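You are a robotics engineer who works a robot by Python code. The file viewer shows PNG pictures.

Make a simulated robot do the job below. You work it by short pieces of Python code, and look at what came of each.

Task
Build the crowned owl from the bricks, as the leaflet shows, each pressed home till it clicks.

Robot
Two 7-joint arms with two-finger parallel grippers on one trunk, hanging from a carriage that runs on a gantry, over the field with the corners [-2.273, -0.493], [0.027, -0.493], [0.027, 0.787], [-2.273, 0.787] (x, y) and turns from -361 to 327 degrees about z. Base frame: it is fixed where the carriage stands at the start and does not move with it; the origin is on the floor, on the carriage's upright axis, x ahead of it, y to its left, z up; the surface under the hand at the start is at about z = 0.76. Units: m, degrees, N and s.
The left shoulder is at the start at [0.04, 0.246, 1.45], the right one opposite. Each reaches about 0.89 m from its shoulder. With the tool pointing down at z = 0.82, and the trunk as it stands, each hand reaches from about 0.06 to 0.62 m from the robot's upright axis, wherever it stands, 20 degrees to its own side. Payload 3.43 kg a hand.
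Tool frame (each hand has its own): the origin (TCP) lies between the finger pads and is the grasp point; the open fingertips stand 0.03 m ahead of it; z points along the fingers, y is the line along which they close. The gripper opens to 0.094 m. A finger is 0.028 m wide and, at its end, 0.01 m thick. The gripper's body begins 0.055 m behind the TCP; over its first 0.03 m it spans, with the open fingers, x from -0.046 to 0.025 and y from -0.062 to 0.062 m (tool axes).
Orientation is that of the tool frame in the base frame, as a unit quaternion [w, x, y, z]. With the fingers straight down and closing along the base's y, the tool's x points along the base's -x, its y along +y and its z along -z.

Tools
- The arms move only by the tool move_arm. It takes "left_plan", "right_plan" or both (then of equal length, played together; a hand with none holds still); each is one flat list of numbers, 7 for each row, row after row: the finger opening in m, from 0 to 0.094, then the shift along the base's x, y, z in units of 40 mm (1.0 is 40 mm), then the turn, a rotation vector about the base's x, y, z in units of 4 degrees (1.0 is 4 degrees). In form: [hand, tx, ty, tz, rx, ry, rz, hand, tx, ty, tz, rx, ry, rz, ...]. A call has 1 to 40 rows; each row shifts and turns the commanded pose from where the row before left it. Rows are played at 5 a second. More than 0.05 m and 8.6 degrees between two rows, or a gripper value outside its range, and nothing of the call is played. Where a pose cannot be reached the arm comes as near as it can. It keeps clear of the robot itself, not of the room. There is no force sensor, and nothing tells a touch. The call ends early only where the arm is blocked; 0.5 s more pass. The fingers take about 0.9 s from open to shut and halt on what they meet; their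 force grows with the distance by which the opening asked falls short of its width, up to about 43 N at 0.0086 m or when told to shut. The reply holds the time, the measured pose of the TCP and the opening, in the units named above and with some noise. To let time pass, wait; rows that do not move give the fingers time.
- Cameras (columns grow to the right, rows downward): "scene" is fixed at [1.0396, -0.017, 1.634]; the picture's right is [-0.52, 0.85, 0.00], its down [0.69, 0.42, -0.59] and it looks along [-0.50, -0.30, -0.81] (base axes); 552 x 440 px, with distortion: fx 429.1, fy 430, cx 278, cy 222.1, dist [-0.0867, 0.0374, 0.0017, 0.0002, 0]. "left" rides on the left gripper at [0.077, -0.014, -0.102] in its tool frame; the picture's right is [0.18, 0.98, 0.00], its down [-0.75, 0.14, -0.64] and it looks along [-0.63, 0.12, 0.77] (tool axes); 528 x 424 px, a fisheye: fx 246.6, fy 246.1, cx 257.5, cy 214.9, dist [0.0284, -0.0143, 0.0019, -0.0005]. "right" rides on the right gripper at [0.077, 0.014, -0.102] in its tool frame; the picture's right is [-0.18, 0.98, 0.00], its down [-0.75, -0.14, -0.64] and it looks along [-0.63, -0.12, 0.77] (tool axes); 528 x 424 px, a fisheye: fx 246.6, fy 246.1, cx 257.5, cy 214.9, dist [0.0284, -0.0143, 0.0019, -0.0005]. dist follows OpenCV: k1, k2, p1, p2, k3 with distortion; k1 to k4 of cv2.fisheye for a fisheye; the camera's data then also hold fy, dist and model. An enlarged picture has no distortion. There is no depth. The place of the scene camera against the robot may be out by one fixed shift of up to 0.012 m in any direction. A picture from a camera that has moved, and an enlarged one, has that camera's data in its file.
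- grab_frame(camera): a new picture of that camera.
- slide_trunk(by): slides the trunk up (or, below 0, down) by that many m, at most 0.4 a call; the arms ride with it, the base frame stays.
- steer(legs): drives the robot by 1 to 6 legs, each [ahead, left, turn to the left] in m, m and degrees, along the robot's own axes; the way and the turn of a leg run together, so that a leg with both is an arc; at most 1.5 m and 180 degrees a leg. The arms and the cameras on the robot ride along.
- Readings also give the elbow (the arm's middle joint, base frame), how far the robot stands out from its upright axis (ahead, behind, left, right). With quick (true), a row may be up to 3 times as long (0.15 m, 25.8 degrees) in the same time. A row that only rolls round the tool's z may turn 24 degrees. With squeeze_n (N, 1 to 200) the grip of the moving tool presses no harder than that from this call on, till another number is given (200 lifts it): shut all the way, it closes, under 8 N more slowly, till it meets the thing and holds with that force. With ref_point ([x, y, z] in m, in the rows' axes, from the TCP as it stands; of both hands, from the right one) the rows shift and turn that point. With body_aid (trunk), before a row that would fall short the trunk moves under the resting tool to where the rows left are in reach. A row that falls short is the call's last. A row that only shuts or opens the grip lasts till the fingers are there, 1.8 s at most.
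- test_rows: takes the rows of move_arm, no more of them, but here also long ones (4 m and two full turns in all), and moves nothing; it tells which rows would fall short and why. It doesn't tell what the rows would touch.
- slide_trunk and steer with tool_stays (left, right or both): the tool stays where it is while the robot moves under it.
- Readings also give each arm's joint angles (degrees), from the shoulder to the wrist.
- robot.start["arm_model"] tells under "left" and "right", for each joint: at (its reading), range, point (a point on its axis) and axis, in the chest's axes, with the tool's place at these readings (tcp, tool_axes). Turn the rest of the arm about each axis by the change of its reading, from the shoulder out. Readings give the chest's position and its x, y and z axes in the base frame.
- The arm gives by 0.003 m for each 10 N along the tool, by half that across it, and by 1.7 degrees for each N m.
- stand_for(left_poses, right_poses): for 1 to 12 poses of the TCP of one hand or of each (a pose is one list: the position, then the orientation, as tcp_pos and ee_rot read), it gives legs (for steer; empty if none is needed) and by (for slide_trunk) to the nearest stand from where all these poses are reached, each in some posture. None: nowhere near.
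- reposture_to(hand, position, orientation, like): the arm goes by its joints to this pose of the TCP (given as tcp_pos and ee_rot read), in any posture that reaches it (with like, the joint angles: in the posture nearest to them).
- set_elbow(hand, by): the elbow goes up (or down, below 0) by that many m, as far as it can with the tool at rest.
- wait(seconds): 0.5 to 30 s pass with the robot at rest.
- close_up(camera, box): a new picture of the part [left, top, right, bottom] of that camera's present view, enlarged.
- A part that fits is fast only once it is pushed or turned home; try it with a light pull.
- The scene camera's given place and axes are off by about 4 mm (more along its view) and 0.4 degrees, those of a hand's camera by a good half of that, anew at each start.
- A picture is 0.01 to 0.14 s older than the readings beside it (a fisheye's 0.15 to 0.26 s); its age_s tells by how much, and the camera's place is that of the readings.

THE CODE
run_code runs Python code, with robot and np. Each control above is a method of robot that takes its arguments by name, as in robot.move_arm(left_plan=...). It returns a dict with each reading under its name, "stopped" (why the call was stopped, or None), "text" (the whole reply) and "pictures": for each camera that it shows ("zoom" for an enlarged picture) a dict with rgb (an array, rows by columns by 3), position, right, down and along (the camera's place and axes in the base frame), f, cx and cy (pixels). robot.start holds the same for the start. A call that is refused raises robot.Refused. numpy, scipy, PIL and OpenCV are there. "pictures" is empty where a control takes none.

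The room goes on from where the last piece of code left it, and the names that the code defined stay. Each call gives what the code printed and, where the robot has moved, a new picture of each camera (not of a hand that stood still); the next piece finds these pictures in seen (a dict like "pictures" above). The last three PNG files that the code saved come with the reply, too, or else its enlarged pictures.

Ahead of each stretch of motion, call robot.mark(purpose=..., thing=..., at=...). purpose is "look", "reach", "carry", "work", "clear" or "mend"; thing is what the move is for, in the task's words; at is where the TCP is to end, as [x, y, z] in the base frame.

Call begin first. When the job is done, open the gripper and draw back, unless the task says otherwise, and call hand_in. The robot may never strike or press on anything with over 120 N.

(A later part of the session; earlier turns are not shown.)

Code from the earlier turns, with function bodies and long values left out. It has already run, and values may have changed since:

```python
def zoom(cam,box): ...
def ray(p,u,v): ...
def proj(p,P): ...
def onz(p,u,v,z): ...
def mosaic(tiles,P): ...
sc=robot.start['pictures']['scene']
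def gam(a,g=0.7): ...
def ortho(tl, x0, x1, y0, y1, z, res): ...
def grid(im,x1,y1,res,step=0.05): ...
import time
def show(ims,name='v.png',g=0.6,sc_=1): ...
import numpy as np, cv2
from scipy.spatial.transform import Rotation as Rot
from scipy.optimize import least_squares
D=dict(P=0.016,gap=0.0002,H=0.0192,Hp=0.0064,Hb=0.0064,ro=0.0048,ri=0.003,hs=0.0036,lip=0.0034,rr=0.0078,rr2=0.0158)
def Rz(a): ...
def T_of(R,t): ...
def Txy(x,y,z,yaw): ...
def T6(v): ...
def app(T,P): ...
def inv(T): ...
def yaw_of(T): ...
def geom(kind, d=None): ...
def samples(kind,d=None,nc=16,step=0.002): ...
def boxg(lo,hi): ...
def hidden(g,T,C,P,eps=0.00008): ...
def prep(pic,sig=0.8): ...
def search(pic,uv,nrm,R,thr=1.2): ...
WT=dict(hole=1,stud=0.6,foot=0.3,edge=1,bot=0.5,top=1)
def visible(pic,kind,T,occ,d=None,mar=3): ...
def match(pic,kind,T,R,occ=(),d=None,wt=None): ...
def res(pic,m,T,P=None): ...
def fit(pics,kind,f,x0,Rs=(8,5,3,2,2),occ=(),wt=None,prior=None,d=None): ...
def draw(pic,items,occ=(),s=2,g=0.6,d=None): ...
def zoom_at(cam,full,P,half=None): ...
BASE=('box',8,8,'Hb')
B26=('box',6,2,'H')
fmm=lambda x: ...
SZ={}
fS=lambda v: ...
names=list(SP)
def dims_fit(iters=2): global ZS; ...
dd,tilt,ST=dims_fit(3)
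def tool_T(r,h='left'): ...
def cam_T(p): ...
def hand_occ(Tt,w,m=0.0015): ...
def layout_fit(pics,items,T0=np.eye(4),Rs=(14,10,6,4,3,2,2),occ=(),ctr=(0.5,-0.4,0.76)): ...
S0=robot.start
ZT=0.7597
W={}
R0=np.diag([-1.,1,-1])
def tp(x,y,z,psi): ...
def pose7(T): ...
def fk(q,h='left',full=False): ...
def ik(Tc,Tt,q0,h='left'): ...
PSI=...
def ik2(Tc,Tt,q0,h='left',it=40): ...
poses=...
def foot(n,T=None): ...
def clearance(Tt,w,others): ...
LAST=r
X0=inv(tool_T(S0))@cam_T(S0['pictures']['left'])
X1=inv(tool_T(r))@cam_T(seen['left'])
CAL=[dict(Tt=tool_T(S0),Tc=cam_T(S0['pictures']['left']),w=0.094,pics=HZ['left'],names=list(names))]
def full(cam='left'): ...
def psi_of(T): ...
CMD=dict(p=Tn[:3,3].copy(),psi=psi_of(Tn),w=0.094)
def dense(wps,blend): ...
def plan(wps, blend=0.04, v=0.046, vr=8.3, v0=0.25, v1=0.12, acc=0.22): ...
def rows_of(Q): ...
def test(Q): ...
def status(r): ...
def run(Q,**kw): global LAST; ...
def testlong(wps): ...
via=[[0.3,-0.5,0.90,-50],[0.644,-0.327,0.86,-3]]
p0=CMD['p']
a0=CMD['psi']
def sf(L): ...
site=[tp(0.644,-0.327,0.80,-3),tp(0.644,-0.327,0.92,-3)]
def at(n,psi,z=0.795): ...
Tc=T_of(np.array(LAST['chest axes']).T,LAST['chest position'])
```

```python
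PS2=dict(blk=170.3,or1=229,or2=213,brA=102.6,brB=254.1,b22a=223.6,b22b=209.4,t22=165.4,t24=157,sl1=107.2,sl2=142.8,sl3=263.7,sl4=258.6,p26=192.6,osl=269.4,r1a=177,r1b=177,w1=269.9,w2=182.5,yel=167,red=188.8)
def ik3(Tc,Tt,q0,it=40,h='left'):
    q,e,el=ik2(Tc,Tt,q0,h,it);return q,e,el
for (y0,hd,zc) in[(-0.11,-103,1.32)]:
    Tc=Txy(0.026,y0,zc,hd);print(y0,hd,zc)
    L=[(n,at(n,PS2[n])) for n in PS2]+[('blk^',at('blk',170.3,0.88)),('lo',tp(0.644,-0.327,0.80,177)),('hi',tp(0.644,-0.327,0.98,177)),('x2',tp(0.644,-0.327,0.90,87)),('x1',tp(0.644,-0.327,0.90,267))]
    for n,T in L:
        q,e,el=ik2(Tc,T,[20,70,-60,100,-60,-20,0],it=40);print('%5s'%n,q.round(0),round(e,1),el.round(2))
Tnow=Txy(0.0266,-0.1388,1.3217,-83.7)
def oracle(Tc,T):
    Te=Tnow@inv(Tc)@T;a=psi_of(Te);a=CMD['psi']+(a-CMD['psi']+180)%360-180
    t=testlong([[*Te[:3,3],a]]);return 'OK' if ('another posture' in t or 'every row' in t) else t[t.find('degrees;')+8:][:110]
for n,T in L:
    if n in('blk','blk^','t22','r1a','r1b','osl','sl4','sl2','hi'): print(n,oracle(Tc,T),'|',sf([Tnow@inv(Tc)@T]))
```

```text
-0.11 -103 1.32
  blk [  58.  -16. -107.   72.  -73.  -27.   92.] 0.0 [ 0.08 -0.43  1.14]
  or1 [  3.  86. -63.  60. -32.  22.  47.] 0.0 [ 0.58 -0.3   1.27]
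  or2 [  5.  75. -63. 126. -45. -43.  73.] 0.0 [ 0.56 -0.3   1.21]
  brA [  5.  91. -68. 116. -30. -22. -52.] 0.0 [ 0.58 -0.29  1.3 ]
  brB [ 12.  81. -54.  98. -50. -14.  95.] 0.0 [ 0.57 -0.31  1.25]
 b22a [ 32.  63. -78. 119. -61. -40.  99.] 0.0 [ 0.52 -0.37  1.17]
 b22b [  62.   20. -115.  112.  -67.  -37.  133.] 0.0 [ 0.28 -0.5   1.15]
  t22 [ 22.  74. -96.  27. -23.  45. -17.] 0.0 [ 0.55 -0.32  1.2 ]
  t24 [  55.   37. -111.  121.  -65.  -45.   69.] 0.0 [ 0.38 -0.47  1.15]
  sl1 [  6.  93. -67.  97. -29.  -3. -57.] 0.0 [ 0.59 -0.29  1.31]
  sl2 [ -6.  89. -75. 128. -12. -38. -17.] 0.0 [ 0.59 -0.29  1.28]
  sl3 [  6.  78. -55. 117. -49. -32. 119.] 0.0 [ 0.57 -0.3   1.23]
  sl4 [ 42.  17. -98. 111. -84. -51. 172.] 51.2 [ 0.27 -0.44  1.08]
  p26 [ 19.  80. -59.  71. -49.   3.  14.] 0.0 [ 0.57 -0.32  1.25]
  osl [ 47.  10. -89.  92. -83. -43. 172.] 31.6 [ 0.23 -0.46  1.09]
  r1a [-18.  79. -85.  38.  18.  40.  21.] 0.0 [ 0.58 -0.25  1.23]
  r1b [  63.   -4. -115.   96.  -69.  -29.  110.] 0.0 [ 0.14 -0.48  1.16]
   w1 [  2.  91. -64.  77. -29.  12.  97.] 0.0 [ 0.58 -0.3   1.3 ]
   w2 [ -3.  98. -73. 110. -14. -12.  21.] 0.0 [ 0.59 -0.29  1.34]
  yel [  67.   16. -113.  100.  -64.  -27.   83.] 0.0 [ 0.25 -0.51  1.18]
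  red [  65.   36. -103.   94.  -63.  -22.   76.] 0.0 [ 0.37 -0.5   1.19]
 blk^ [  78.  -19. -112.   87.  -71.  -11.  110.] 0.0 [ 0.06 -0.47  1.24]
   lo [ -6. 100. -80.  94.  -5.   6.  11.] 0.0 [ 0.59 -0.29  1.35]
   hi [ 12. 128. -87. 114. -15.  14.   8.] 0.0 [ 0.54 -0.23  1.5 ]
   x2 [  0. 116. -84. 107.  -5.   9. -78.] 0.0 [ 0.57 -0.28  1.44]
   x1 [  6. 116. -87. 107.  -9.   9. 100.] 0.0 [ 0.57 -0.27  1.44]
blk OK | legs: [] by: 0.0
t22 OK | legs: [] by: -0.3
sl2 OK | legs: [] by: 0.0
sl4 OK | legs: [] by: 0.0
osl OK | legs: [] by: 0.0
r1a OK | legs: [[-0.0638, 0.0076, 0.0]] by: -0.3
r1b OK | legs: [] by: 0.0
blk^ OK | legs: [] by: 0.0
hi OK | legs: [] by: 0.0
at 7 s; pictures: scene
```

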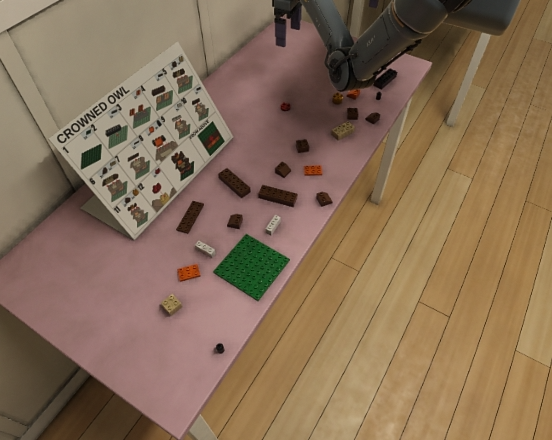

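```python
robot.mark(purpose='reach',thing='black 2x6 brick',at=[-0.177,-0.336,0.796])
r=robot.steer(legs=[[-0.02,-0.001,-19.4]]);print(r['text'])
Tn=tool_T(r);CMD.update(p=Tn[:3,3].copy(),psi=psi_of(Tn));LAST=r
Tc=T_of(np.array(r['chest axes']).T,r['chest position'])
Th=at('blk',170.3,0.865)
q,e,el=ik2(Tc,Th,[60,0,-100,80,-70,-20,90],it=60);print(q.round(),e,el)
fl=full()
CAL.append(dict(Tt=tool_T(r),Tc=cam_T(fl),w=0.094,pics=[zoom_at('left',fl,W[n][:3,3]) for n in('red',)],names=list(names)))
P7=pose7(Th)
try:
    r=robot.reposture_to(hand='left',position=P7[:3],orientation=P7[3:],like=[float(v) for v in q]);print(r['text']);LAST=r
    CMD.update(p=Th[:3,3].copy(),psi=170.3);status(r)
except robot.Refused as ex: print('refused',ex)
```

```text
clock: 9.0
left_tcp_pos: [-0.1388, -0.5516, 0.9611]
left_ee_rot: [0.0, 0.786, 0.619, -0.001]
left_grip_width: 0.0939
left_joint angles: [24.6, -11.6, -40.3, 88.0, 17.8, -115.0, 24.9]
left_elbow: [0.1367, -0.3504, 1.0345]
right_tcp_pos: [-0.4884, -0.302, 0.9317]
right_ee_rot: [0.0, 0.786, 0.619, 0.0]
right_grip_width: 0.0942
right_joint angles: [-35.4, 92.0, 9.4, 119.6, -66.2, -11.1, 117.9]
right_elbow: [-0.556, -0.0529, 1.3181]
trunk travel left (down, up): [-0.554, 0.227]
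robot x, y, heading: [0.0281, -0.1223, -103.5]
stands out: [0.51, 0.094, 0.314, 0.655]
chest position: [0.0266, -0.1195, 1.3209]
chest axes: [[-0.2357, -0.9718, -0.0001], [0.9718, -0.2357, -0.0001], [0.0, -0.0001, 1.0]]
[  74.  -19. -112.   86.  -72.  -14.  109.] 1.3995420719989793e-11 [ 0.0545655  -0.47279841  1.22459959]
clock: 12.5
left_tcp_pos: [-0.1768, -0.3343, 0.8665]
left_ee_rot: [-0.002, 0.996, -0.084, -0.002]
left_grip_width: 0.0939
left_joint angles: [74.0, -18.1, -111.8, 86.1, -72.0, -14.1, 108.9]
left_elbow: [0.0586, -0.4728, 1.2208]
right_tcp_pos: [-0.4885, -0.3015, 0.9316]
right_ee_rot: [0.0, 0.786, 0.619, 0.0]
right_grip_width: 0.0942
right_joint angles: [-31.9, 92.1, 6.0, 119.7, -66.3, -11.0, 118.1]
right_elbow: [-0.5572, -0.0556, 1.3153]
trunk travel left (down, up): [-0.554, 0.227]
robot x, y, heading: [0.0281, -0.1223, -103.6]
stands out: [0.408, 0.094, 0.318, 0.655]
chest position: [0.0265, -0.1185, 1.3201]
chest axes: [[-0.2362, -0.9717, -0.0001], [0.9717, -0.2362, 0.0], [0.0, -0.0001, 1.0]]
t 12.5 tcp [-176.8 -334.3  866.5] psi 170.36 tilt [-0.21  0.25] off [-0.   1.5  1.5] w 0.0939 q [74.0, -18.1, -111.8, 86.1, -72.0, -14.1, 108.9] stop None
at 12 s; pictures: scene, right, left, 166_zoom.png
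```

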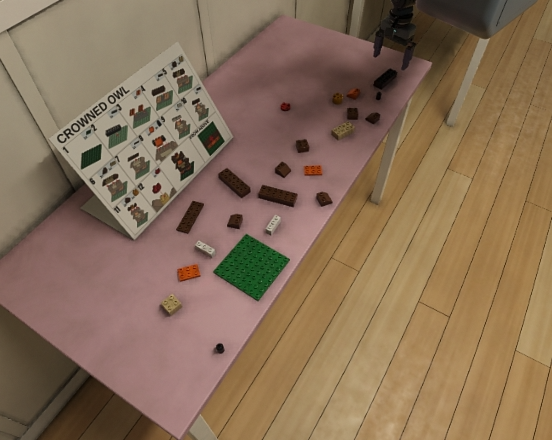

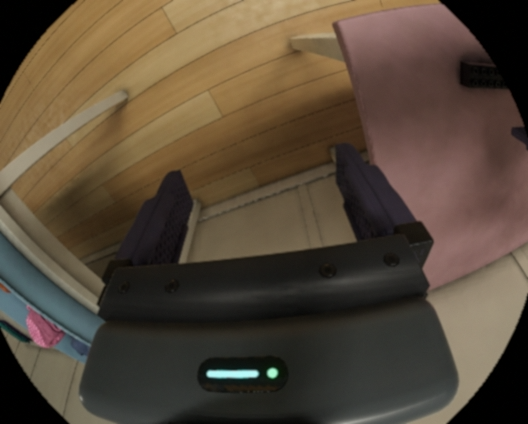

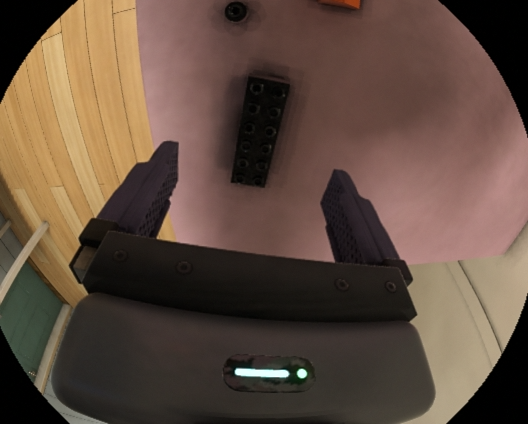

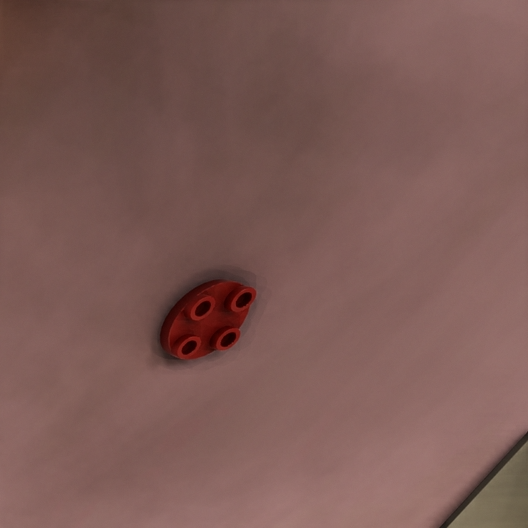

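```python
fl=full();print((inv(tool_T(LAST))@cam_T(fl)).round(4))
print('right',seen['right']['position'],seen['right']['along'],(inv(tool_T(LAST,'right'))@cam_T(seen['right'])).round(4),(inv(tool_T(S0,'right'))@cam_T(S0['pictures']['right'])).round(4))
zs=[zoom_at('left',fl,W['blk'][:3,3]+[0,0,0.015],half=66),zoom_at('left',fl,W['r1b'][:3,3]),zoom_at('left',fl,W['osl'][:3,3])]
CAL.append(dict(Tt=tool_T(LAST),Tc=cam_T(fl),w=0.094,pics=zs,names=list(names)))
f4=lambda v:Txy(v[0]/1e3,v[1]/1e3,v[2]/1e3,v[3])
v,info,ms=fit(zs[:1],B26,f4,[-176.8,-335.8,759.7,-9.7],Rs=(20,14,10,6,4,3,2),prior=[5,5,3,3]);print(v,info)
show([draw(zs[0],[(B26,f4(v))],s=2,g=0.45)],'a.png',g=1)
fz=[zoom('left',[135,130,223,218]),zoom('left',[295,155,383,243])]
Xn=T_of(np.array([[0.18,0.98,0],[-0.75,0.14,-0.64],[-0.63,0.12,0.77]]).T,[0.077,-0.014,-0.102])
ims=[]
for z,s in zip(fz,(-1,1)):
    im=cv2.resize(gam(z['rgb'],0.5),None,fx=2,fy=2,interpolation=cv2.INTER_CUBIC)
    pts=app(tool_T(LAST),[[0.014,s*0.047,0.0],[0.014,s*0.047,0.03],[-0.014,s*0.047,0.03],[-0.014,s*0.047,0.0]])
    cv2.polylines(im,[(proj(z,pts)*2).astype(np.int32)],False,(0,255,255),1);ims.append(im)
show(ims,'b.png',g=1)
```

```text
[[ 0.1844 -0.7526 -0.6321  0.078 ]
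 [ 0.9829  0.1393  0.1208 -0.0136]
 [-0.0028 -0.6436  0.7654 -0.0999]
 [ 0.      0.      0.      1.    ]]
right [-0.457  -0.2308  1.034 ] [-0.2632 -0.5843 -0.7677] [[-1.846e-01 -7.546e-01 -6.297e-01  7.610e-02]
 [ 9.828e-01 -1.412e-01 -1.189e-01  1.400e-02]
 [ 9.000e-04 -6.408e-01  7.677e-01 -1.024e-01]
 [ 0.000e+00  0.000e+00  0.000e+00  1.000e+00]] [[-1.843e-01 -7.525e-01 -6.323e-01  7.740e-02]
 [ 9.828e-01 -1.416e-01 -1.180e-01  1.380e-02]
 [-8.000e-04 -6.431e-01  7.658e-01 -1.015e-01]
 [ 0.000e+00  0.000e+00  0.000e+00  1.000e+00]]
[-173.91555427 -335.45989505  759.92720285   -9.75244579] {'n': 657, 'med': 0.31, 'inl': 0.81, 'sd': array([0.034, 0.017, 0.092, 0.033])}
at 12 s; pictures: a.png
```

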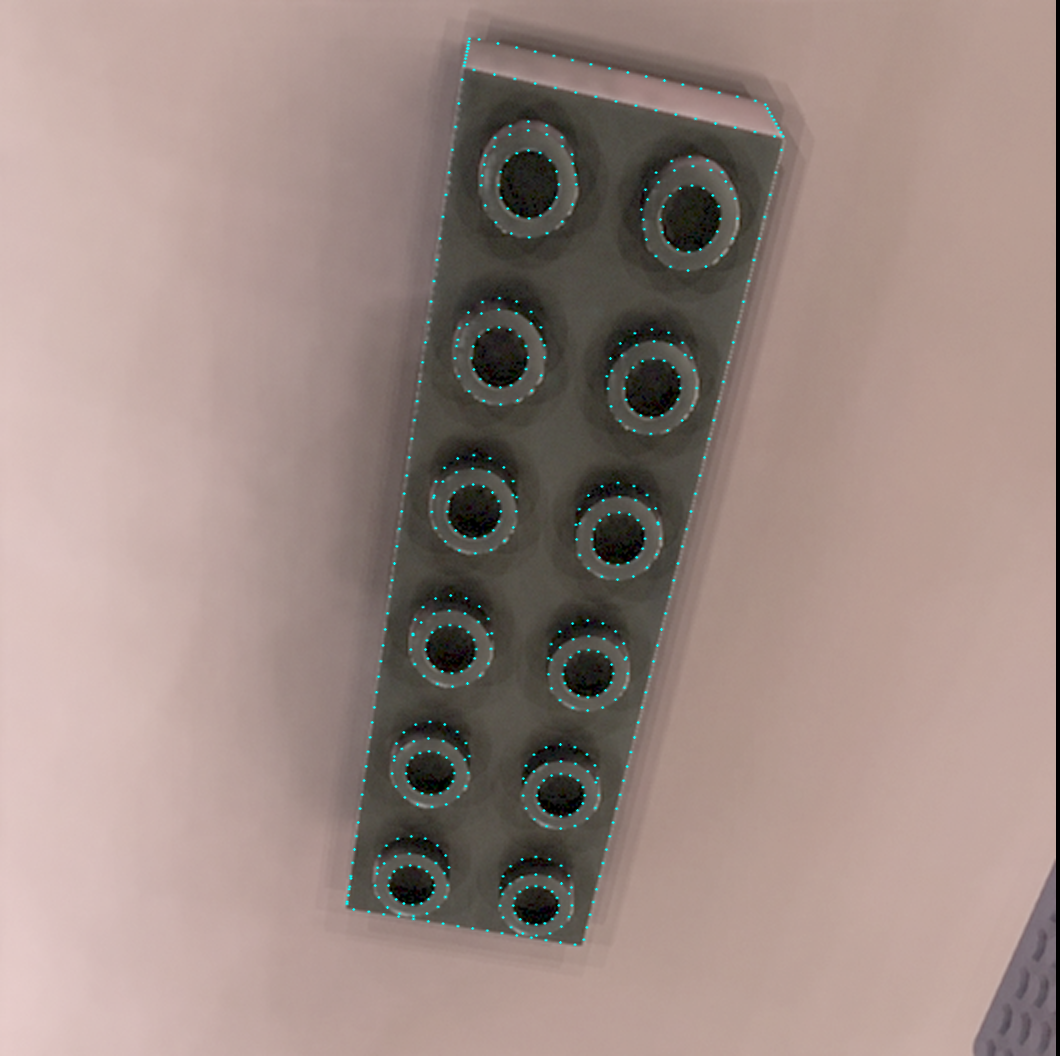

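View /workdir/runs/start0/b.png

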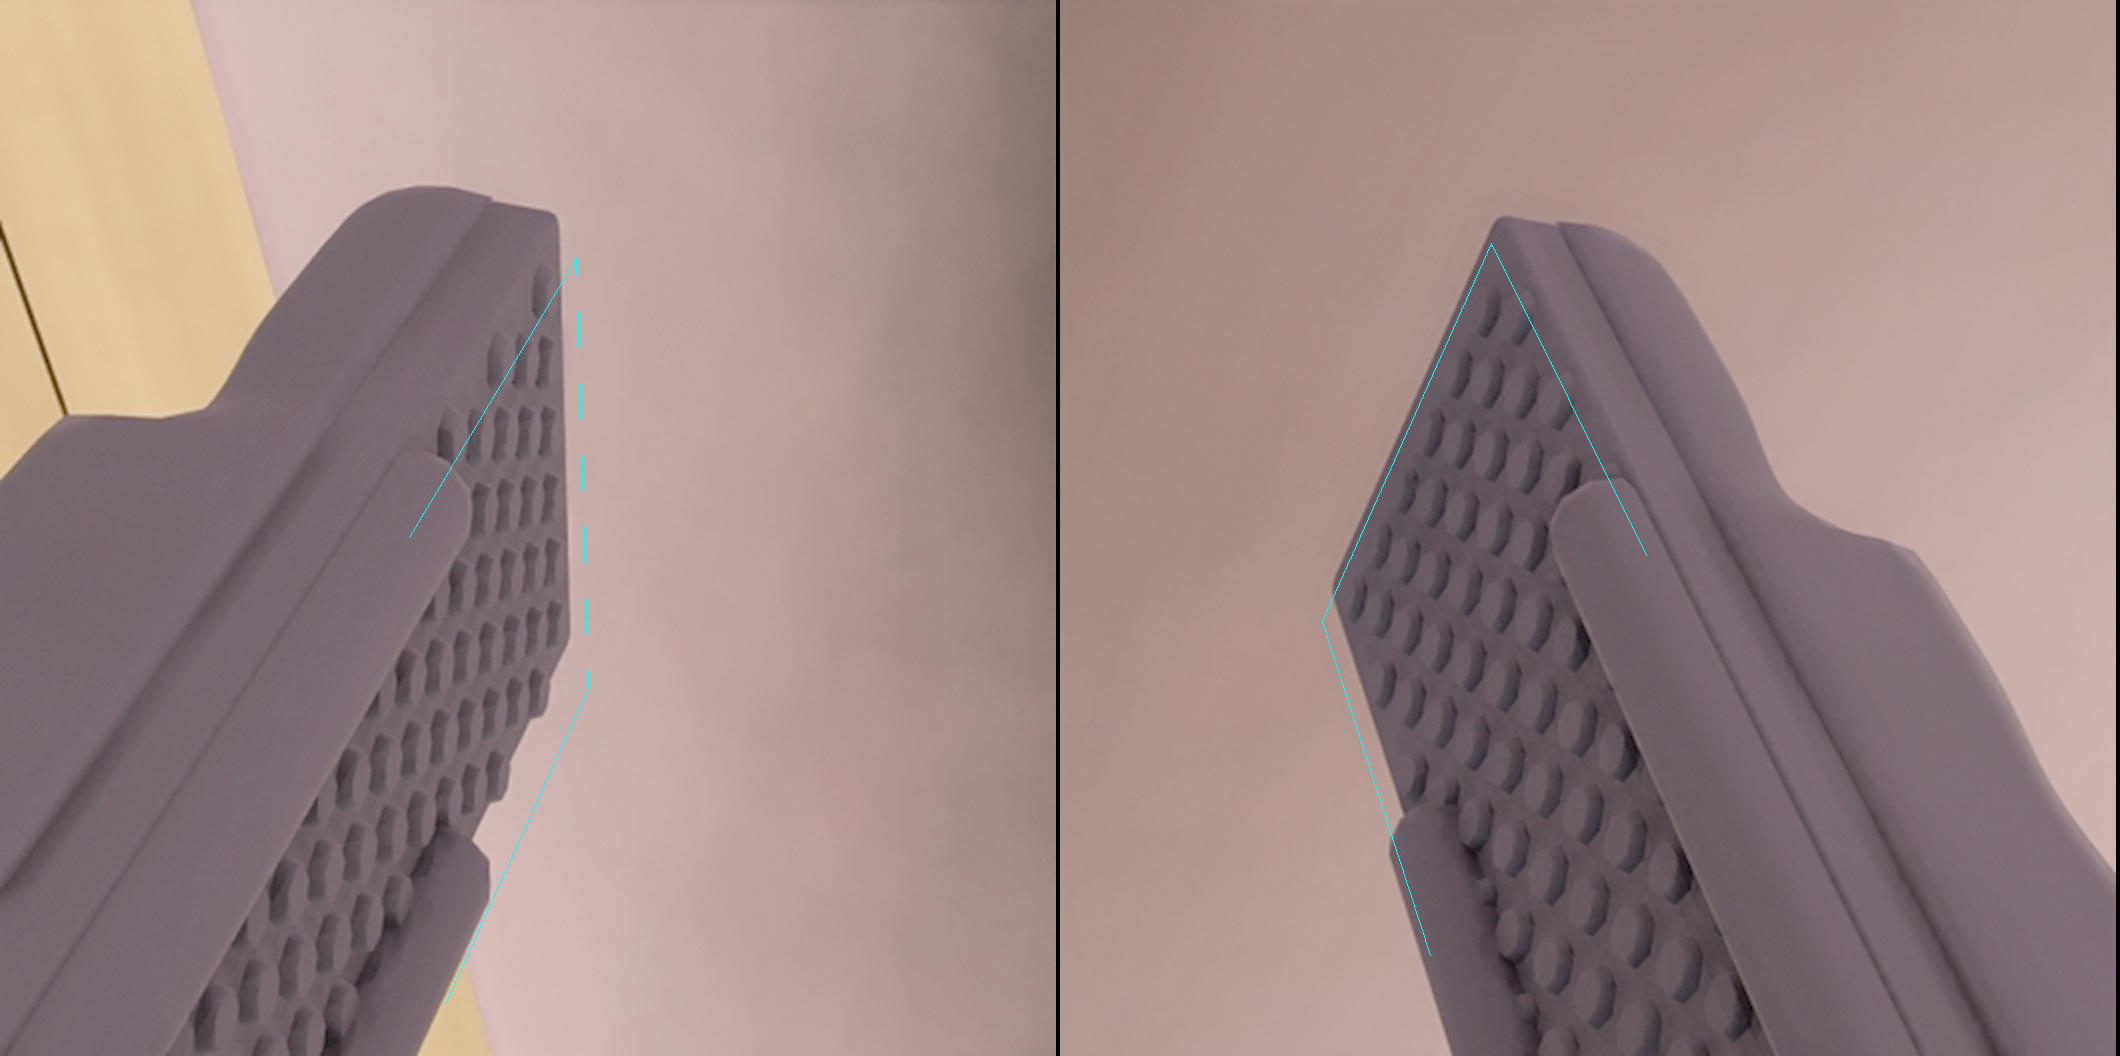

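```python
XS=[X0,X1,inv(CAL[2]['Tt'])@CAL[2]['Tc'],inv(tool_T(LAST))@cam_T(fl)]
def meanT(L):
    return T_of(Rot.from_matrix([T[:3,:3] for T in L]).mean().as_matrix(),np.mean([T[:3,3] for T in L],0))
XN=meanT(XS);print(XN.round(4));XN[:3,3]=[0.0772,-0.014,-0.1018]
def orth(T): 
    T=T.copy();U,_,V=np.linalg.svd(T[:3,:3]);T[:3,:3]=U@V;return T
def tool_c(p): return orth(cam_T(p))@inv(XN)      # tool pose by way of the camera's given place
DX=np.zeros(6)                                      # true camera = tool @ T6(DX) @ XN
def corr(p,dx=None,Tt=None):
    T=(tool_c(p) if Tt is None else Tt)@T6(DX if dx is None else dx)@XN;prep(p);q=dict(p)
    q.update(position=T[:3,3],right=T[:3,0],down=T[:3,1],along=T[:3,2]);return q
Tt=tool_c(fl);print((Tt[:3,3]*1e3).round(1),psi_of(Tt),np.degrees(Tt[:2,2]))
obs=[(0,-1,1,(558,212)),(0,-1,-1,(570,646)),(1,1,1,(441,212)),(1,1,-1,(271,591))]
def Ff(x):
    o=[]
    for i,s,sx,uv in obs:
        q=corr(fz[i],np.r_[x[:3]/1e3,x[3:6]/1e3]);o.append(proj(q,app(Tt,[sx*x[7]/1e3,s*(0.047+x[6]/1e3),0.03]))-(np.array(uv)/2-0.25))
    return np.r_[np.concatenate(o),x[:3]/2,x[3:6]/4,(x[6]-0.4)/0.4,(x[7]-14)/0.3]
rr=least_squares(Ff,np.r_[np.zeros(6),0.4,14]);print(rr.x.round(2),rr.fun.round(1))
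DX=rr.x[:6]/1e3
v,info,ms=fit([corr(zs[0])],B26,f4,v,Rs=(10,6,4,3,2),prior=[5,5,3,3]);print(v,info)
Q1=plan([[v[0]/1e3,v[1]/1e3,ZT+0.037,170.3,0.046]]);
Q2=np.array([[-0.175,-0.336,0.86,170.3,0],[0.2,-0.34,0.87,174,0],[0.644,-0.327,0.85,177,0],[0.644,-0.327,0.80,177,0]])
print(testlong(np.vstack([Q1,Q2])[:,:4]))
```

```text
[[ 1.832e-01 -7.533e-01 -6.316e-01  7.740e-02]
 [ 9.831e-01  1.405e-01  1.175e-01 -1.370e-02]
 [ 2.000e-04 -6.424e-01  7.663e-01 -1.016e-01]
 [ 0.000e+00  0.000e+00  0.000e+00  1.000e+00]]
[-176.3 -335.2  864.7] 170.43097717600696 [-0.2908464   0.07147982]
[-1.28  1.62  0.85  0.83 -0.28 -3.44  0.65 13.88] [-0.1  0.3  0.2 -0.1 -0.  -0.4 -0.   0.2 -0.6  0.8  0.4  0.2 -0.1 -0.9
  0.6 -0.4]
[-175.45650486 -336.76814638  759.0852305    -9.55446134] {'n': 657, 'med': 0.32, 'inl': 0.81, 'sd': array([0.034, 0.017, 0.092, 0.033])}
every row is in reach
at 12 s; pictures: scene
```

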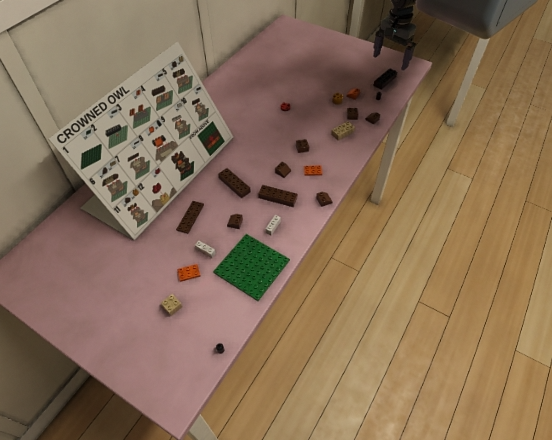

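```python
def after(r):
    p=r['pictures'].get('left') or full()
    XS.append(inv(tool_T(r))@cam_T(p));T=tool_c(p)
    print('   cam-tool',(T[:3,3]*1e3).round(1),'psi %.2f'%psi_of(T),'tilt',np.degrees(T[:2,2]).round(2),'off',((T[:3,3]-CMD['p'])*1e3).round(2),'dpsi %.2f'%((psi_of(T)-CMD['psi']+180)%360-180))
    return p,T
Q=plan([[-0.1757,-0.3370,ZT+0.037,170.3,0.046]],v=0.03)
Q=np.vstack([Q,np.r_[Q[-1,:4],0.0]])
r=run(Q);fl,Tt=after(r)
zs=[zoom_at('left',fl,W['blk'][:3,3]+[0.025,-0.004,0.02],half=55),zoom_at('left',fl,W['blk'][:3,3]+[-0.02,0.003,0.02])]
CAL.append(dict(Tt=tool_T(r),Tc=cam_T(fl),w=r['left_grip_width'],pics=zs,names=list(names)))
occ=hand_occ(Tt,r['left_grip_width'],0.0005)
v,info,ms=fit([corr(z) for z in zs],B26,f4,v,Rs=(14,10,6,4,3,2),prior=[5,5,3,3],occ=occ);print(v,info)
show([draw(corr(z),[(B26,f4(v))],s=2,g=0.45,occ=occ) for z in zs],'a.png',g=1);time.sleep(1)
```

```text
t 14.4 tcp [-175.  -336.4  798.2] psi 170.24 tilt [0.02 0.23] off [0.7 0.6 1.5] w 0.0302 q [65.5, -18.9, -116.7, 75.5, -66.6, -17.8, 100.2] stop None
["left joints allow a turn about the tool's z of: [280.0, -90.0]"]
   cam-tool [-177.1 -337.8  797.1] psi 170.46 tilt [0.06 0.09] off [-1.44 -0.84  0.41] dpsi 0.16
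[-175.22426056 -336.99633442  760.06761966   -9.36363941] {'n': 553, 'med': 0.93, 'inl': 0.43, 'sd': array([0.036, 0.016, 0.066, 0.035])}
at 14 s; pictures: scene, left
```

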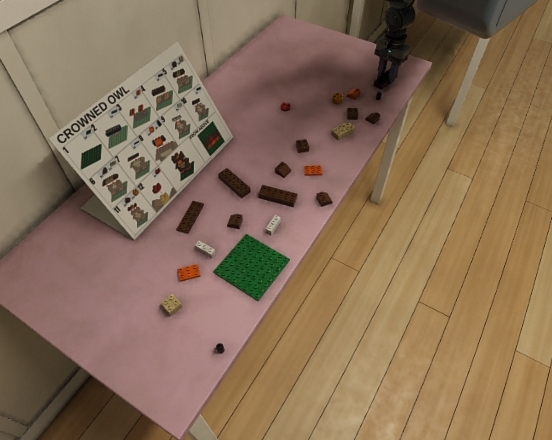

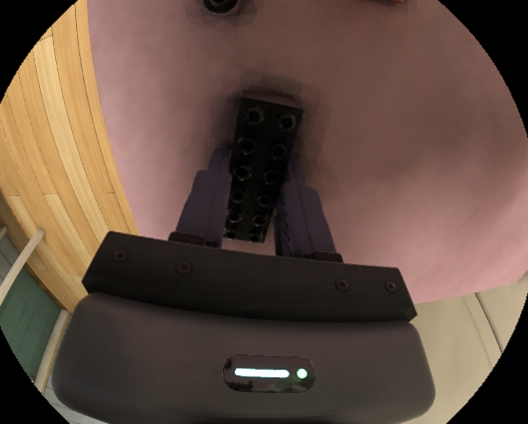

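View /workdir/runs/start0/a.png

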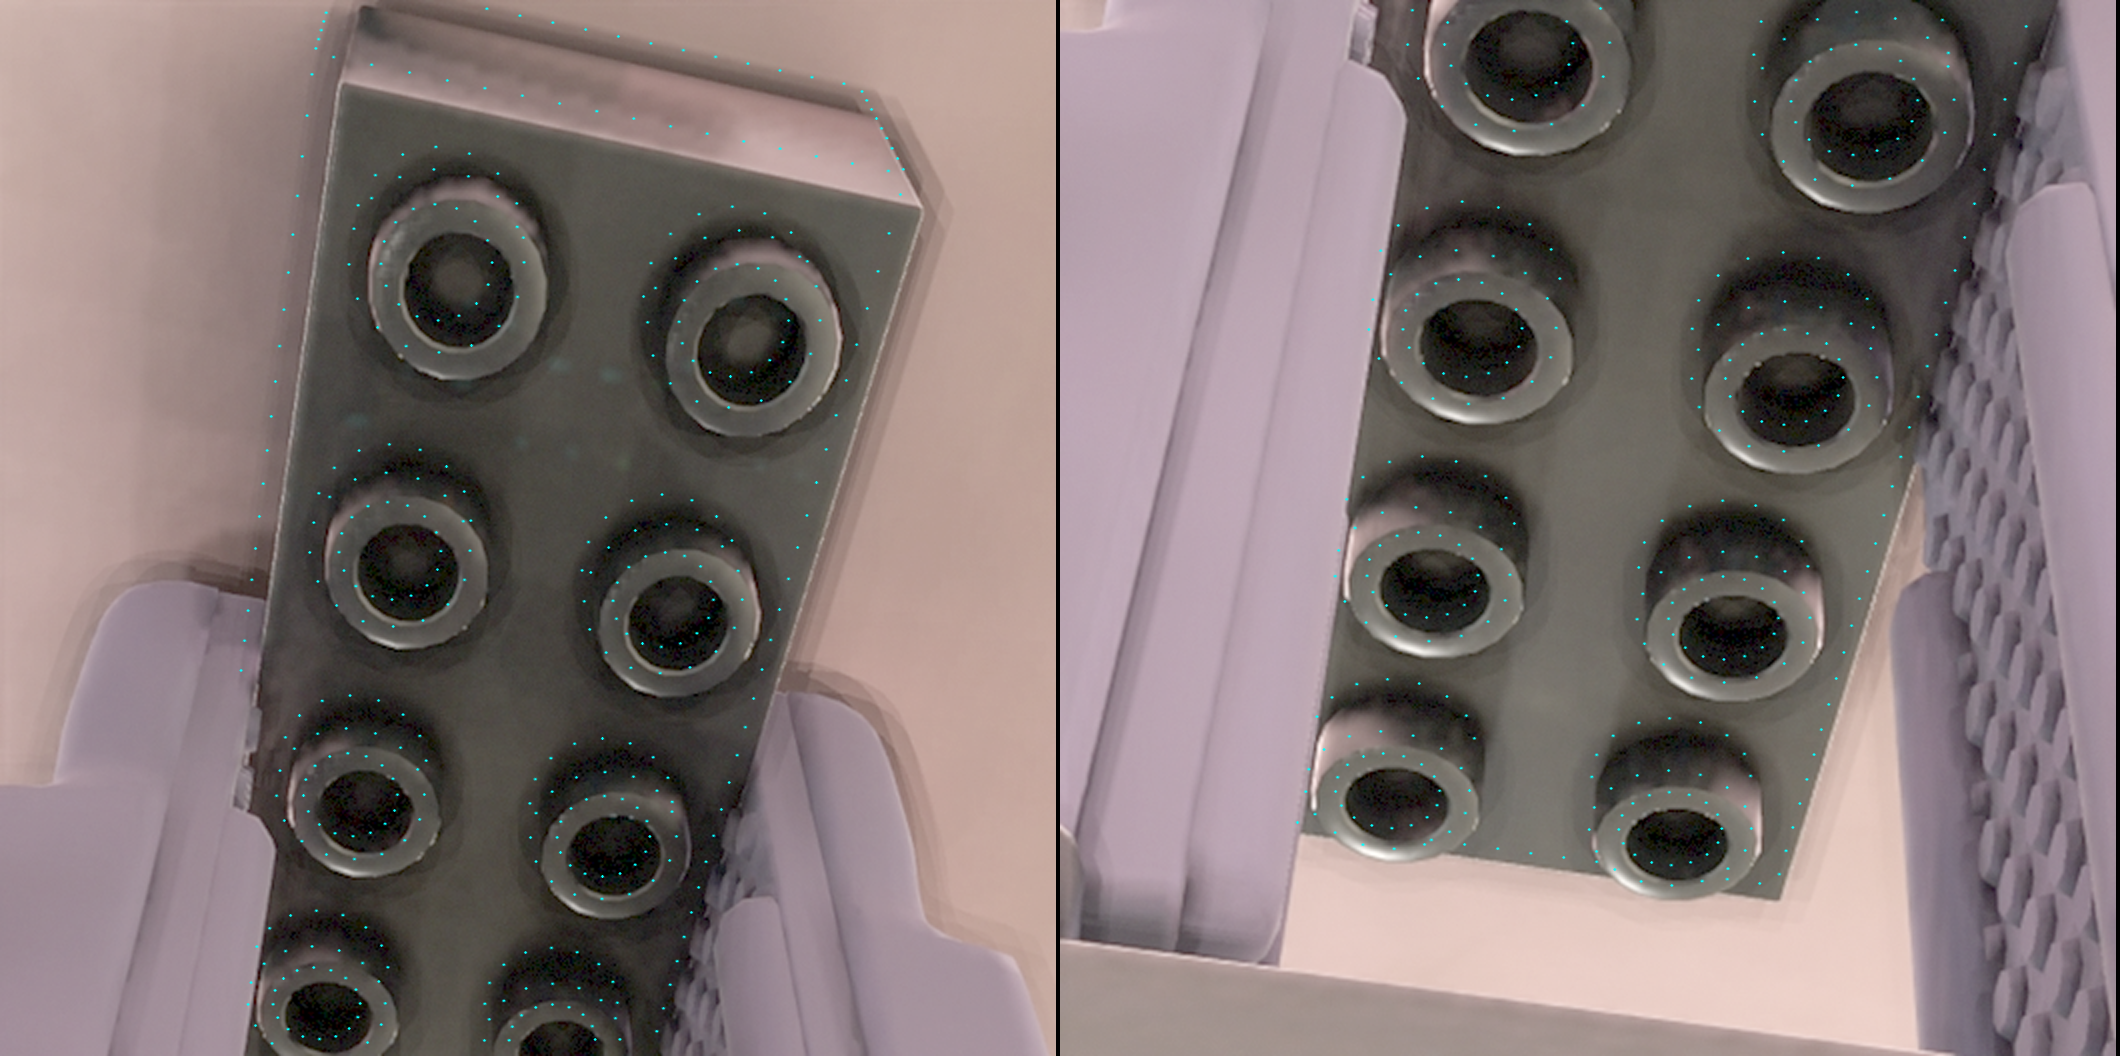

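```python
fr=full('right');print('right',fr['position'],fr['along'],LAST['right_tcp_pos'])
def grads(pic,sig):
    key='_g%g'%sig;base=pic.setdefault('_cache',{})
    if key not in base:
        a=cv2.GaussianBlur(255*(pic['rgb'].astype(np.float32)/255)**0.6,(0,0),sig)
        base[key]=(cv2.Sobel(a,cv2.CV_32F,1,0)/8*sig,cv2.Sobel(a,cv2.CV_32F,0,1)/8*sig)
    return base[key]
def corr(p,dx=None,Tt=None):
    T=(tool_c(p) if Tt is None else Tt)@T6(DX if dx is None else dx)@XN;prep(p);p.setdefault('_cache',{});q=dict(p)
    q.update(position=T[:3,3],right=T[:3,0],down=T[:3,1],along=T[:3,2]);return q
def coarse(pics,items,occ=(),rng=3.5,step=0.25,yaws=(0,),sig=2.0,axes=np.eye(3)[:2],wt=None):
    # items: (kind,T) moved together; returns the best shift (as a transform) by oriented edge strength
    wt=wt or WT
    g=np.arange(-rng,rng+1e-6,step)/1e3;A,B=np.meshgrid(g,g,indexing='ij');sh=A.reshape(-1,1)*axes[0]+B.reshape(-1,1)*axes[1];best=(-1,None,None)
    c=T_of(np.eye(3),items[0][1][:3,3])
    for a in yaws:
        Ty=c@Txy(0,0,0,a)@inv(c);S=np.zeros(len(sh));N=0
        for p in pics:
            gx,gy=grads(p,sig)
            for k,T in items:
                T=Ty@T;i,P,Tn,tags=visible(p,k,T,occ,mar=10)
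                if len(i)<3: continue
                if len(i)>700: i=i[np.random.RandomState(0).permutation(len(i))[:700]]
                w=np.array([wt.get(t,0) for t in tags[i]]);Wp=app(T,P[i]);uv=proj(p,Wp);t=proj(p,app(T,P[i]+1e-4*Tn[i]))-uv;t/=np.linalg.norm(t,axis=1,keepdims=True)+1e-12
                Jx=np.stack([(proj(p,Wp+1e-3*e)-proj(p,Wp-1e-3*e))/2e-3 for e in np.eye(3)],-1)
                q=(uv[None]+np.einsum('nij,sj->sni',Jx,sh)).astype(np.float32)
                ax_=cv2.remap(gx,q[...,0],q[...,1],cv2.INTER_LINEAR);ay_=cv2.remap(gy,q[...,0],q[...,1],cv2.INTER_LINEAR)
                gn=np.linalg.norm(-t[None,:,1:]*ax_+t[None,:,:1]*ay_,axis=2);gt=np.linalg.norm(t[None,:,:1]*ax_+t[None,:,1:]*ay_,axis=2)
                S+=(np.tanh(np.maximum(gn-gt,0)/8)*w).sum(1);N+=w.sum()
        S/=max(N,1e-9);j=S.argmax()
        if S[j]>best[0]: best=(S[j],T_of(np.eye(3),sh[j])@Ty,(sh[j]*1e3).round(2),a)
    return best
def fitT(pics,items,dof='xyza',occ=(),Rs=(6,4,3,2.5),prior=None,wt=None,frame=None,d=None):
    # rigid fit of items; dof of x y z (mm) and r p a (mrad about x, y, z) in the first item's (or the given) frame
    idx=['xyzrpa'.index(c) for c in dof];F0=items[0][1] if frame is None else frame;x=np.zeros(len(idx))
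    pr=np.array([dict(x=5,y=5,z=3,r=20,p=20,a=60)[c] for c in dof],float) if prior is None else np.array(prior,float)
    def G(x):
        v=np.zeros(6);v[idx]=x/1e3;return F0@T6(v)@inv(F0)
    for R in Rs:
        M=[]
        for p in pics:
            for j,(k,T) in enumerate(items):
                oc=list(occ)+[(geom(k2),G(x)@T2) for j2,(k2,T2) in enumerate(items) if j2!=j]
                m=match(p,k,G(x)@T,R,oc,d,wt)
                if m is not None and len(m['w'])>3: M.append((p,T,m))
        w=np.concatenate([m['w'] for p,T,m in M])
        F=lambda x:np.concatenate([res(p,m,G(x)@T) for p,T,m in M])
        for it in range(4):
            r=F(x);ww=np.sqrt(w/(1+(r/max(0.6,R/4))**2));J=np.stack([(F(x+1e-2*e)-r)/1e-2 for e in np.eye(len(x))],1)
            A=np.vstack([J*ww[:,None],np.diag(1/pr)]);x=x+np.linalg.lstsq(A,np.r_[-r*ww,-x/pr],rcond=None)[0]
    r=F(x)
    return G(x),dict(x=x.round(2).tolist(),n=len(r),med=round(float(np.median(abs(r))),2),inl=round(float((abs(r)<1).mean()),2),sd=np.sqrt(np.diag(np.linalg.inv(A.T@A))).round(2).tolist())
def desc(T): return '%s yaw %.2f tilt %s'%((T[:3,3]*1e3).round(2),yaw_of(T),np.degrees(T[:2,2]).round(2))
ps=[corr(z) for z in zs];Tb=f4(v)
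b=coarse(ps,[(B26,Tb)],occ,yaws=(-0.6,0,0.6));print(b[0],b[2:]);Tb=b[1]@Tb
Gm,info=fitT(ps,[(B26,Tb)],'xyzrpa',occ,Rs=(8,6,4,3,2.5));Tb=Gm@Tb;print(desc(Tb),info)
Fl=T_of(R0,[0,0,0])
print('in hand',desc(inv(Tt@Fl)@Tb))
# sizes from the close views
M=[(p,match(p,B26,Tb,4,occ)) for p in ps];keys=['gap','H','ro','ri','hs']
def Fd(x):
    d=dict(D);d.update({k:x[6+i]/1e3 for i,k in enumerate(keys)});S=samples(B26,d)[0]
    return np.concatenate([res(p,m,Tb@T6(x[:6]/1e3),S[m['i']])*np.sqrt(m['w']) for p,m in M])
rr=least_squares(Fd,np.r_[np.zeros(6),[D[k]*1e3 for k in keys]],loss='cauchy',f_scale=0.6);print(rr.x.round(2),np.median(abs(rr.fun)))
show([draw(p,[(B26,Tb)],s=2,g=0.45,occ=occ) for p in ps],'a.png',g=1);time.sleep(1)
```

```text
right [-0.4571 -0.2309  1.0339] [-0.2633 -0.5844 -0.7676] [-0.4885, -0.3016, 0.9316]
0.8626921166631792 (array([-1.5 , -0.75, -0.  ]), -0.6)
[-176.75 -337.83  759.78] yaw -9.93 tilt [0.08 0.13] {'x': [-0.01, -0.09, -0.29, -2.5, 1.03, 0.66], 'n': 701, 'med': 0.33, 'inl': 0.85, 'sd': [0.03, 0.03, 0.04, 1.49, 0.7, 0.32]}
in hand [ -0.35  -0.   -37.33] yaw 179.62 tilt [-0.11 -0.25]
[-1.000e-02 -3.000e-02 -1.800e-01 -1.020e+00 -5.000e-02  2.000e-01
  3.100e-01  1.885e+01  4.610e+00  2.920e+00  4.380e+00] 0.22451772966267766
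at 14 s; pictures: none, as the robot has not moved
```

```python
D.update(gap=0.00031,H=0.01885,ro=0.00461,ri=0.00292,hs=0.00438,Hp=0.00605,Hb=0.00605)
z=zoom_at('scene',sc,ST['blk'][:3,3]+[0,0,0.01])
Toff=W['blk']@inv(ST['blk'])
for zz,oc in((SZ['blk'],()),(z,hand_occ(inv(Toff)@Tt,0.031,0.002))):
    b=coarse([zz],[(B26,ST['blk'])],oc,sig=1.0);Gm,info=fitT([zz],[(B26,b[1]@ST['blk'])],'xya',oc,Rs=(3,2,2));print(desc(Gm@b[1]@ST['blk']),info)
HB=inv(Tt)@Tb   # held brick in the tool frame
robot.mark(purpose='carry',thing='black 2x6 brick',at=[0.644,-0.327,0.803])
Q=plan([[*CMD['p'][:2],0.87,170.3,0],[0.644,-0.327,0.87,177,0],[0.644,-0.327,0.822,177,0]],blend=0.06)
test(Q)
```

```text
[-177.76 -339.96  768.39] yaw -9.59 tilt [0.01 0.15] {'x': [-0.1, 0.01, 0.14], 'n': 695, 'med': 0.24, 'inl': 0.95, 'sd': [0.07, 0.04, 1.39]}
[-177.59 -339.21  768.39] yaw -10.12 tilt [0.01 0.15] {'x': [0.03, 0.28, -9.18], 'n': 407, 'med': 0.27, 'inl': 0.92, 'sd': [0.09, 0.07, 2.15]}
23 rows: every row is in reach
at 14 s; pictures: scene, 183_zoom.png
```

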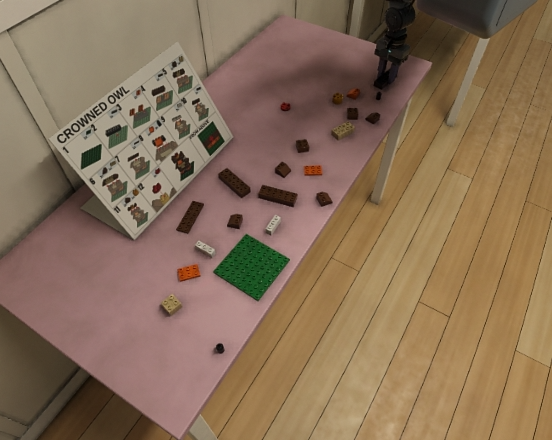

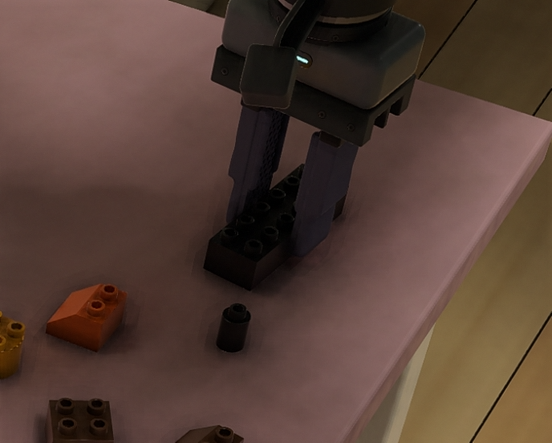

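```python
r=run(Q);fl,Tt=after(r)
def site_pics(fl):
    return [zoom('left',b) for b in([200,40,330,170],[100,40,230,170],[290,60,420,190],[205,150,305,250])]
zs=site_pics(fl);ps=[corr(z) for z in zs]
CAL.append(dict(Tt=tool_T(r),Tc=cam_T(fl),w=r['left_grip_width'],pics=zs,names=['base']))
occ=hand_occ(Tt,r['left_grip_width'],0.001)
Tb=Tt@HB
Gm,info=fitT(ps,[(B26,Tb)],'xyzrpa',occ,Rs=(6,4,3,2.5));Tb=Gm@Tb;print('held',desc(inv(Tt@Fl)@Tb),info)
oc2=occ+[(geom(B26),Tb)]
b=coarse(ps,[(BASE,W['base'])],oc2,rng=5,step=0.3,yaws=(-0.5,0,0.5));print(b[0],b[2:]);TB=b[1]@W['base']
Gm,info=fitT(ps,[(BASE,TB)],'xyzrpa',oc2,Rs=(10,8,6,4,3,2.5));TB=Gm@TB;print('base',desc(TB),info)
print('brick in base',desc(inv(TB)@Tb))
show([draw(p,[(BASE,TB)],s=1.3,g=0.55,occ=oc2) for p in ps[:3]],'a.png',g=1);time.sleep(1)
```

```text
t 19.4 tcp [ 645.4 -327.5  821.7] psi 177.14 tilt [0.12 0.11] off [ 1.4 -0.5 -0.3] w 0.0302 q [61.1, 108.5, -127.8, 96.1, -24.5, 3.2, -3.0] stop None
["left joints allow a turn about the tool's z of: [180.0, -210.0]"]
   cam-tool [ 646.2 -328.1  819.9] psi 177.20 tilt [0.06 0.23] off [ 2.22 -1.12 -2.13] dpsi 0.20
held [-3.200e-01 -2.000e-02 -3.764e+01] yaw 179.75 tilt [-0.1  -0.21] {'x': [-0.04, 0.02, -0.31, 0.57, -0.06, 2.38], 'n': 681, 'med': 0.32, 'inl': 0.85, 'sd': [0.04, 0.04, 0.05, 1.7, 0.84, 0.38]}
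0.6573553223889983 (array([3.4, 2.5, 0. ]), 0)
base [ 646.64 -325.3   756.15] yaw -2.75 tilt [-0.1   0.11] {'x': [-1.01, -1.14, -3.55, -1.78, -1.91, 5.97], 'n': 2098, 'med': 0.29, 'inl': 0.89, 'sd': [0.01, 0.01, 0.04, 0.74, 1.0, 0.22]}
brick in base [ 0.12 -2.7  26.08] yaw -0.29 tilt [ 0.16 -0.12]
at 19 s; pictures: scene, left
```

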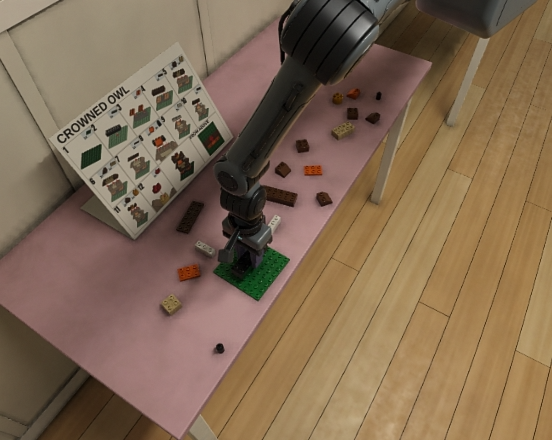

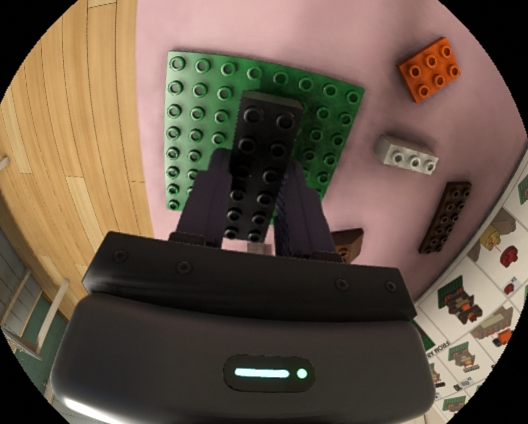

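View /workdir/runs/start0/a.png

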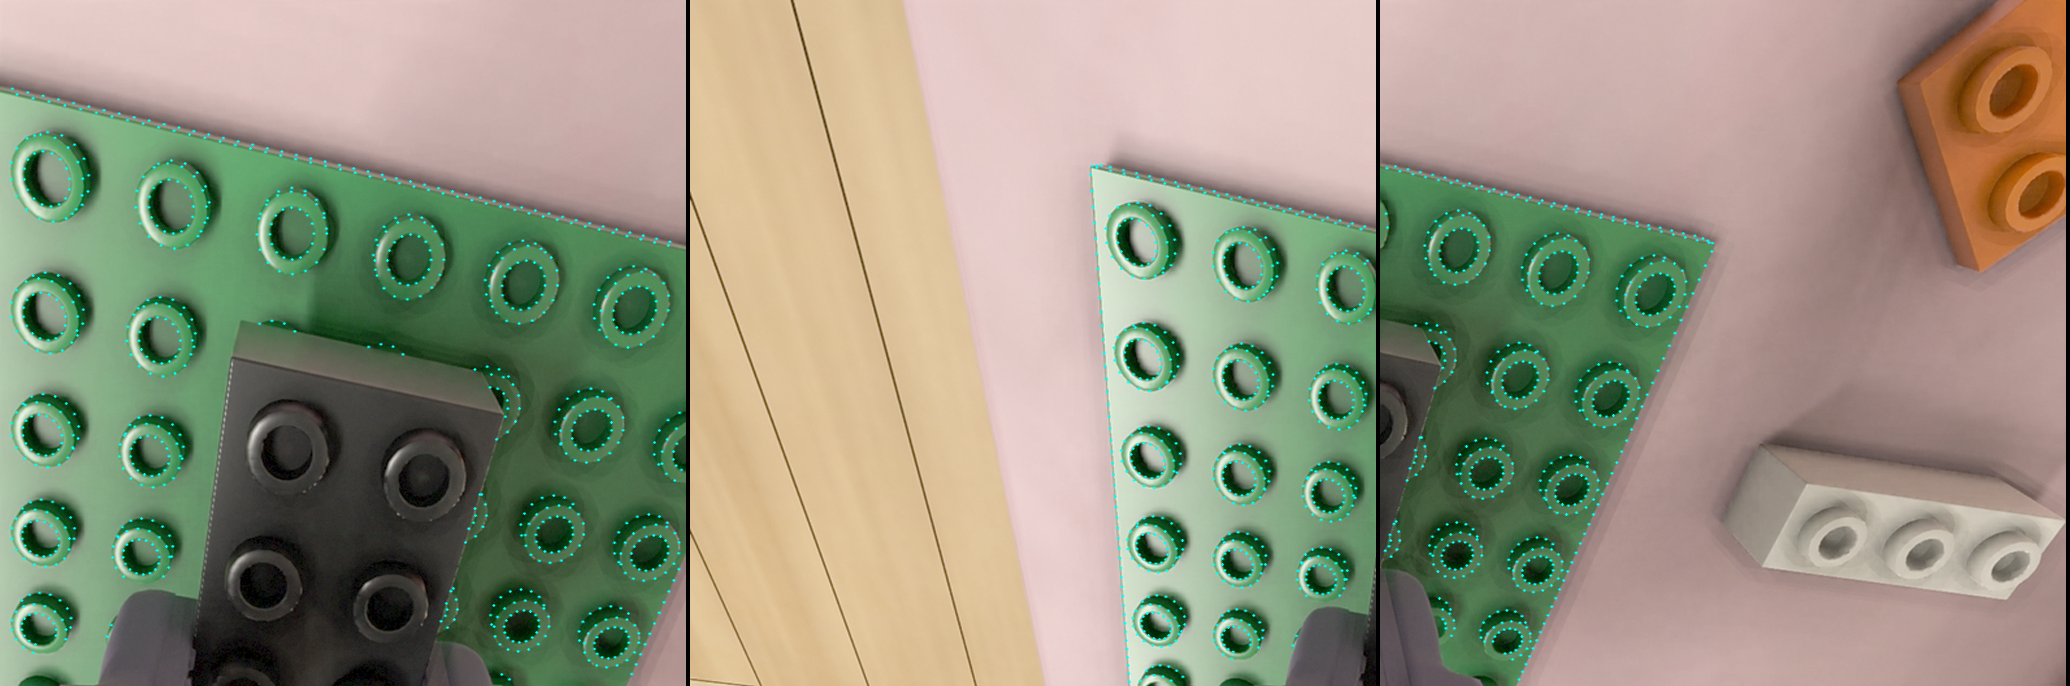

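```python
def measure0():
    fl=full();Tt=tool_c(fl);zs=site_pics(fl);ps=[corr(z) for z in zs];occ=hand_occ(Tt,LAST['left_grip_width'],0.001)
    Tb=Tt@HB;Gm,i1=fitT(ps,[(B26,Tb)],'xyzrpa',occ);Tb=Gm@Tb;oc2=occ+[(geom(B26),Tb)]
    b=coarse(ps,[(BASE,TB)],oc2,rng=3,step=0.3);T2=b[1]@TB
    Gm,i2=fitT(ps,[(BASE,T2)],'xyzrpa',oc2,Rs=(10,8,6,4,3,2.5));T2=Gm@T2
    print('age',fl['age_s'],zs[0]['age_s'],'tool',(Tt[:3,3]*1e3).round(2),'base',desc(T2),i2['med'],i2['inl'],'\n  held',desc(inv(Tt@Fl)@Tb),'\n  brick in base',desc(inv(T2)@Tb));return Tb,T2,Tt
Tb,TB2,Tt=measure0()
r=robot.wait(seconds=0.5);status(r)
Tb,TB2,Tt=measure0()
```

```text
age 0.202 0.202 tool [ 646.22 -328.12  819.87] base [ 646.64 -325.31  756.14] yaw -2.74 tilt [-0.11  0.11] 0.29 0.89 
  held [-3.200e-01 -2.000e-02 -3.764e+01] yaw 179.76 tilt [-0.1  -0.21] 
  brick in base [ 0.12 -2.7  26.09] yaw -0.29 tilt [ 0.16 -0.12]
t 19.9 tcp [ 645.4 -328.4  820.7] psi 177.14 tilt [0.12 0.11] off [ 1.4 -1.4 -1.3] w 0.0302 q [61.1, 108.5, -127.8, 96.2, -24.4, 3.1, -3.0] stop None
age 0.21 0.21 tool [ 644.55 -327.37  820.17] base [ 643.88 -324.67  758.14] yaw -2.81 tilt [0.06 0.59] 0.5 0.74 
  held [-3.100e-01 -2.000e-02 -3.762e+01] yaw 179.75 tilt [-0.09 -0.23] 
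  brick in base [ 1.15 -2.83 24.38] yaw -0.28 tilt [-0.02 -0.47]
at 20 s; pictures: scene, 201_zoom.png, 202_zoom.png, 203_zoom.png
```

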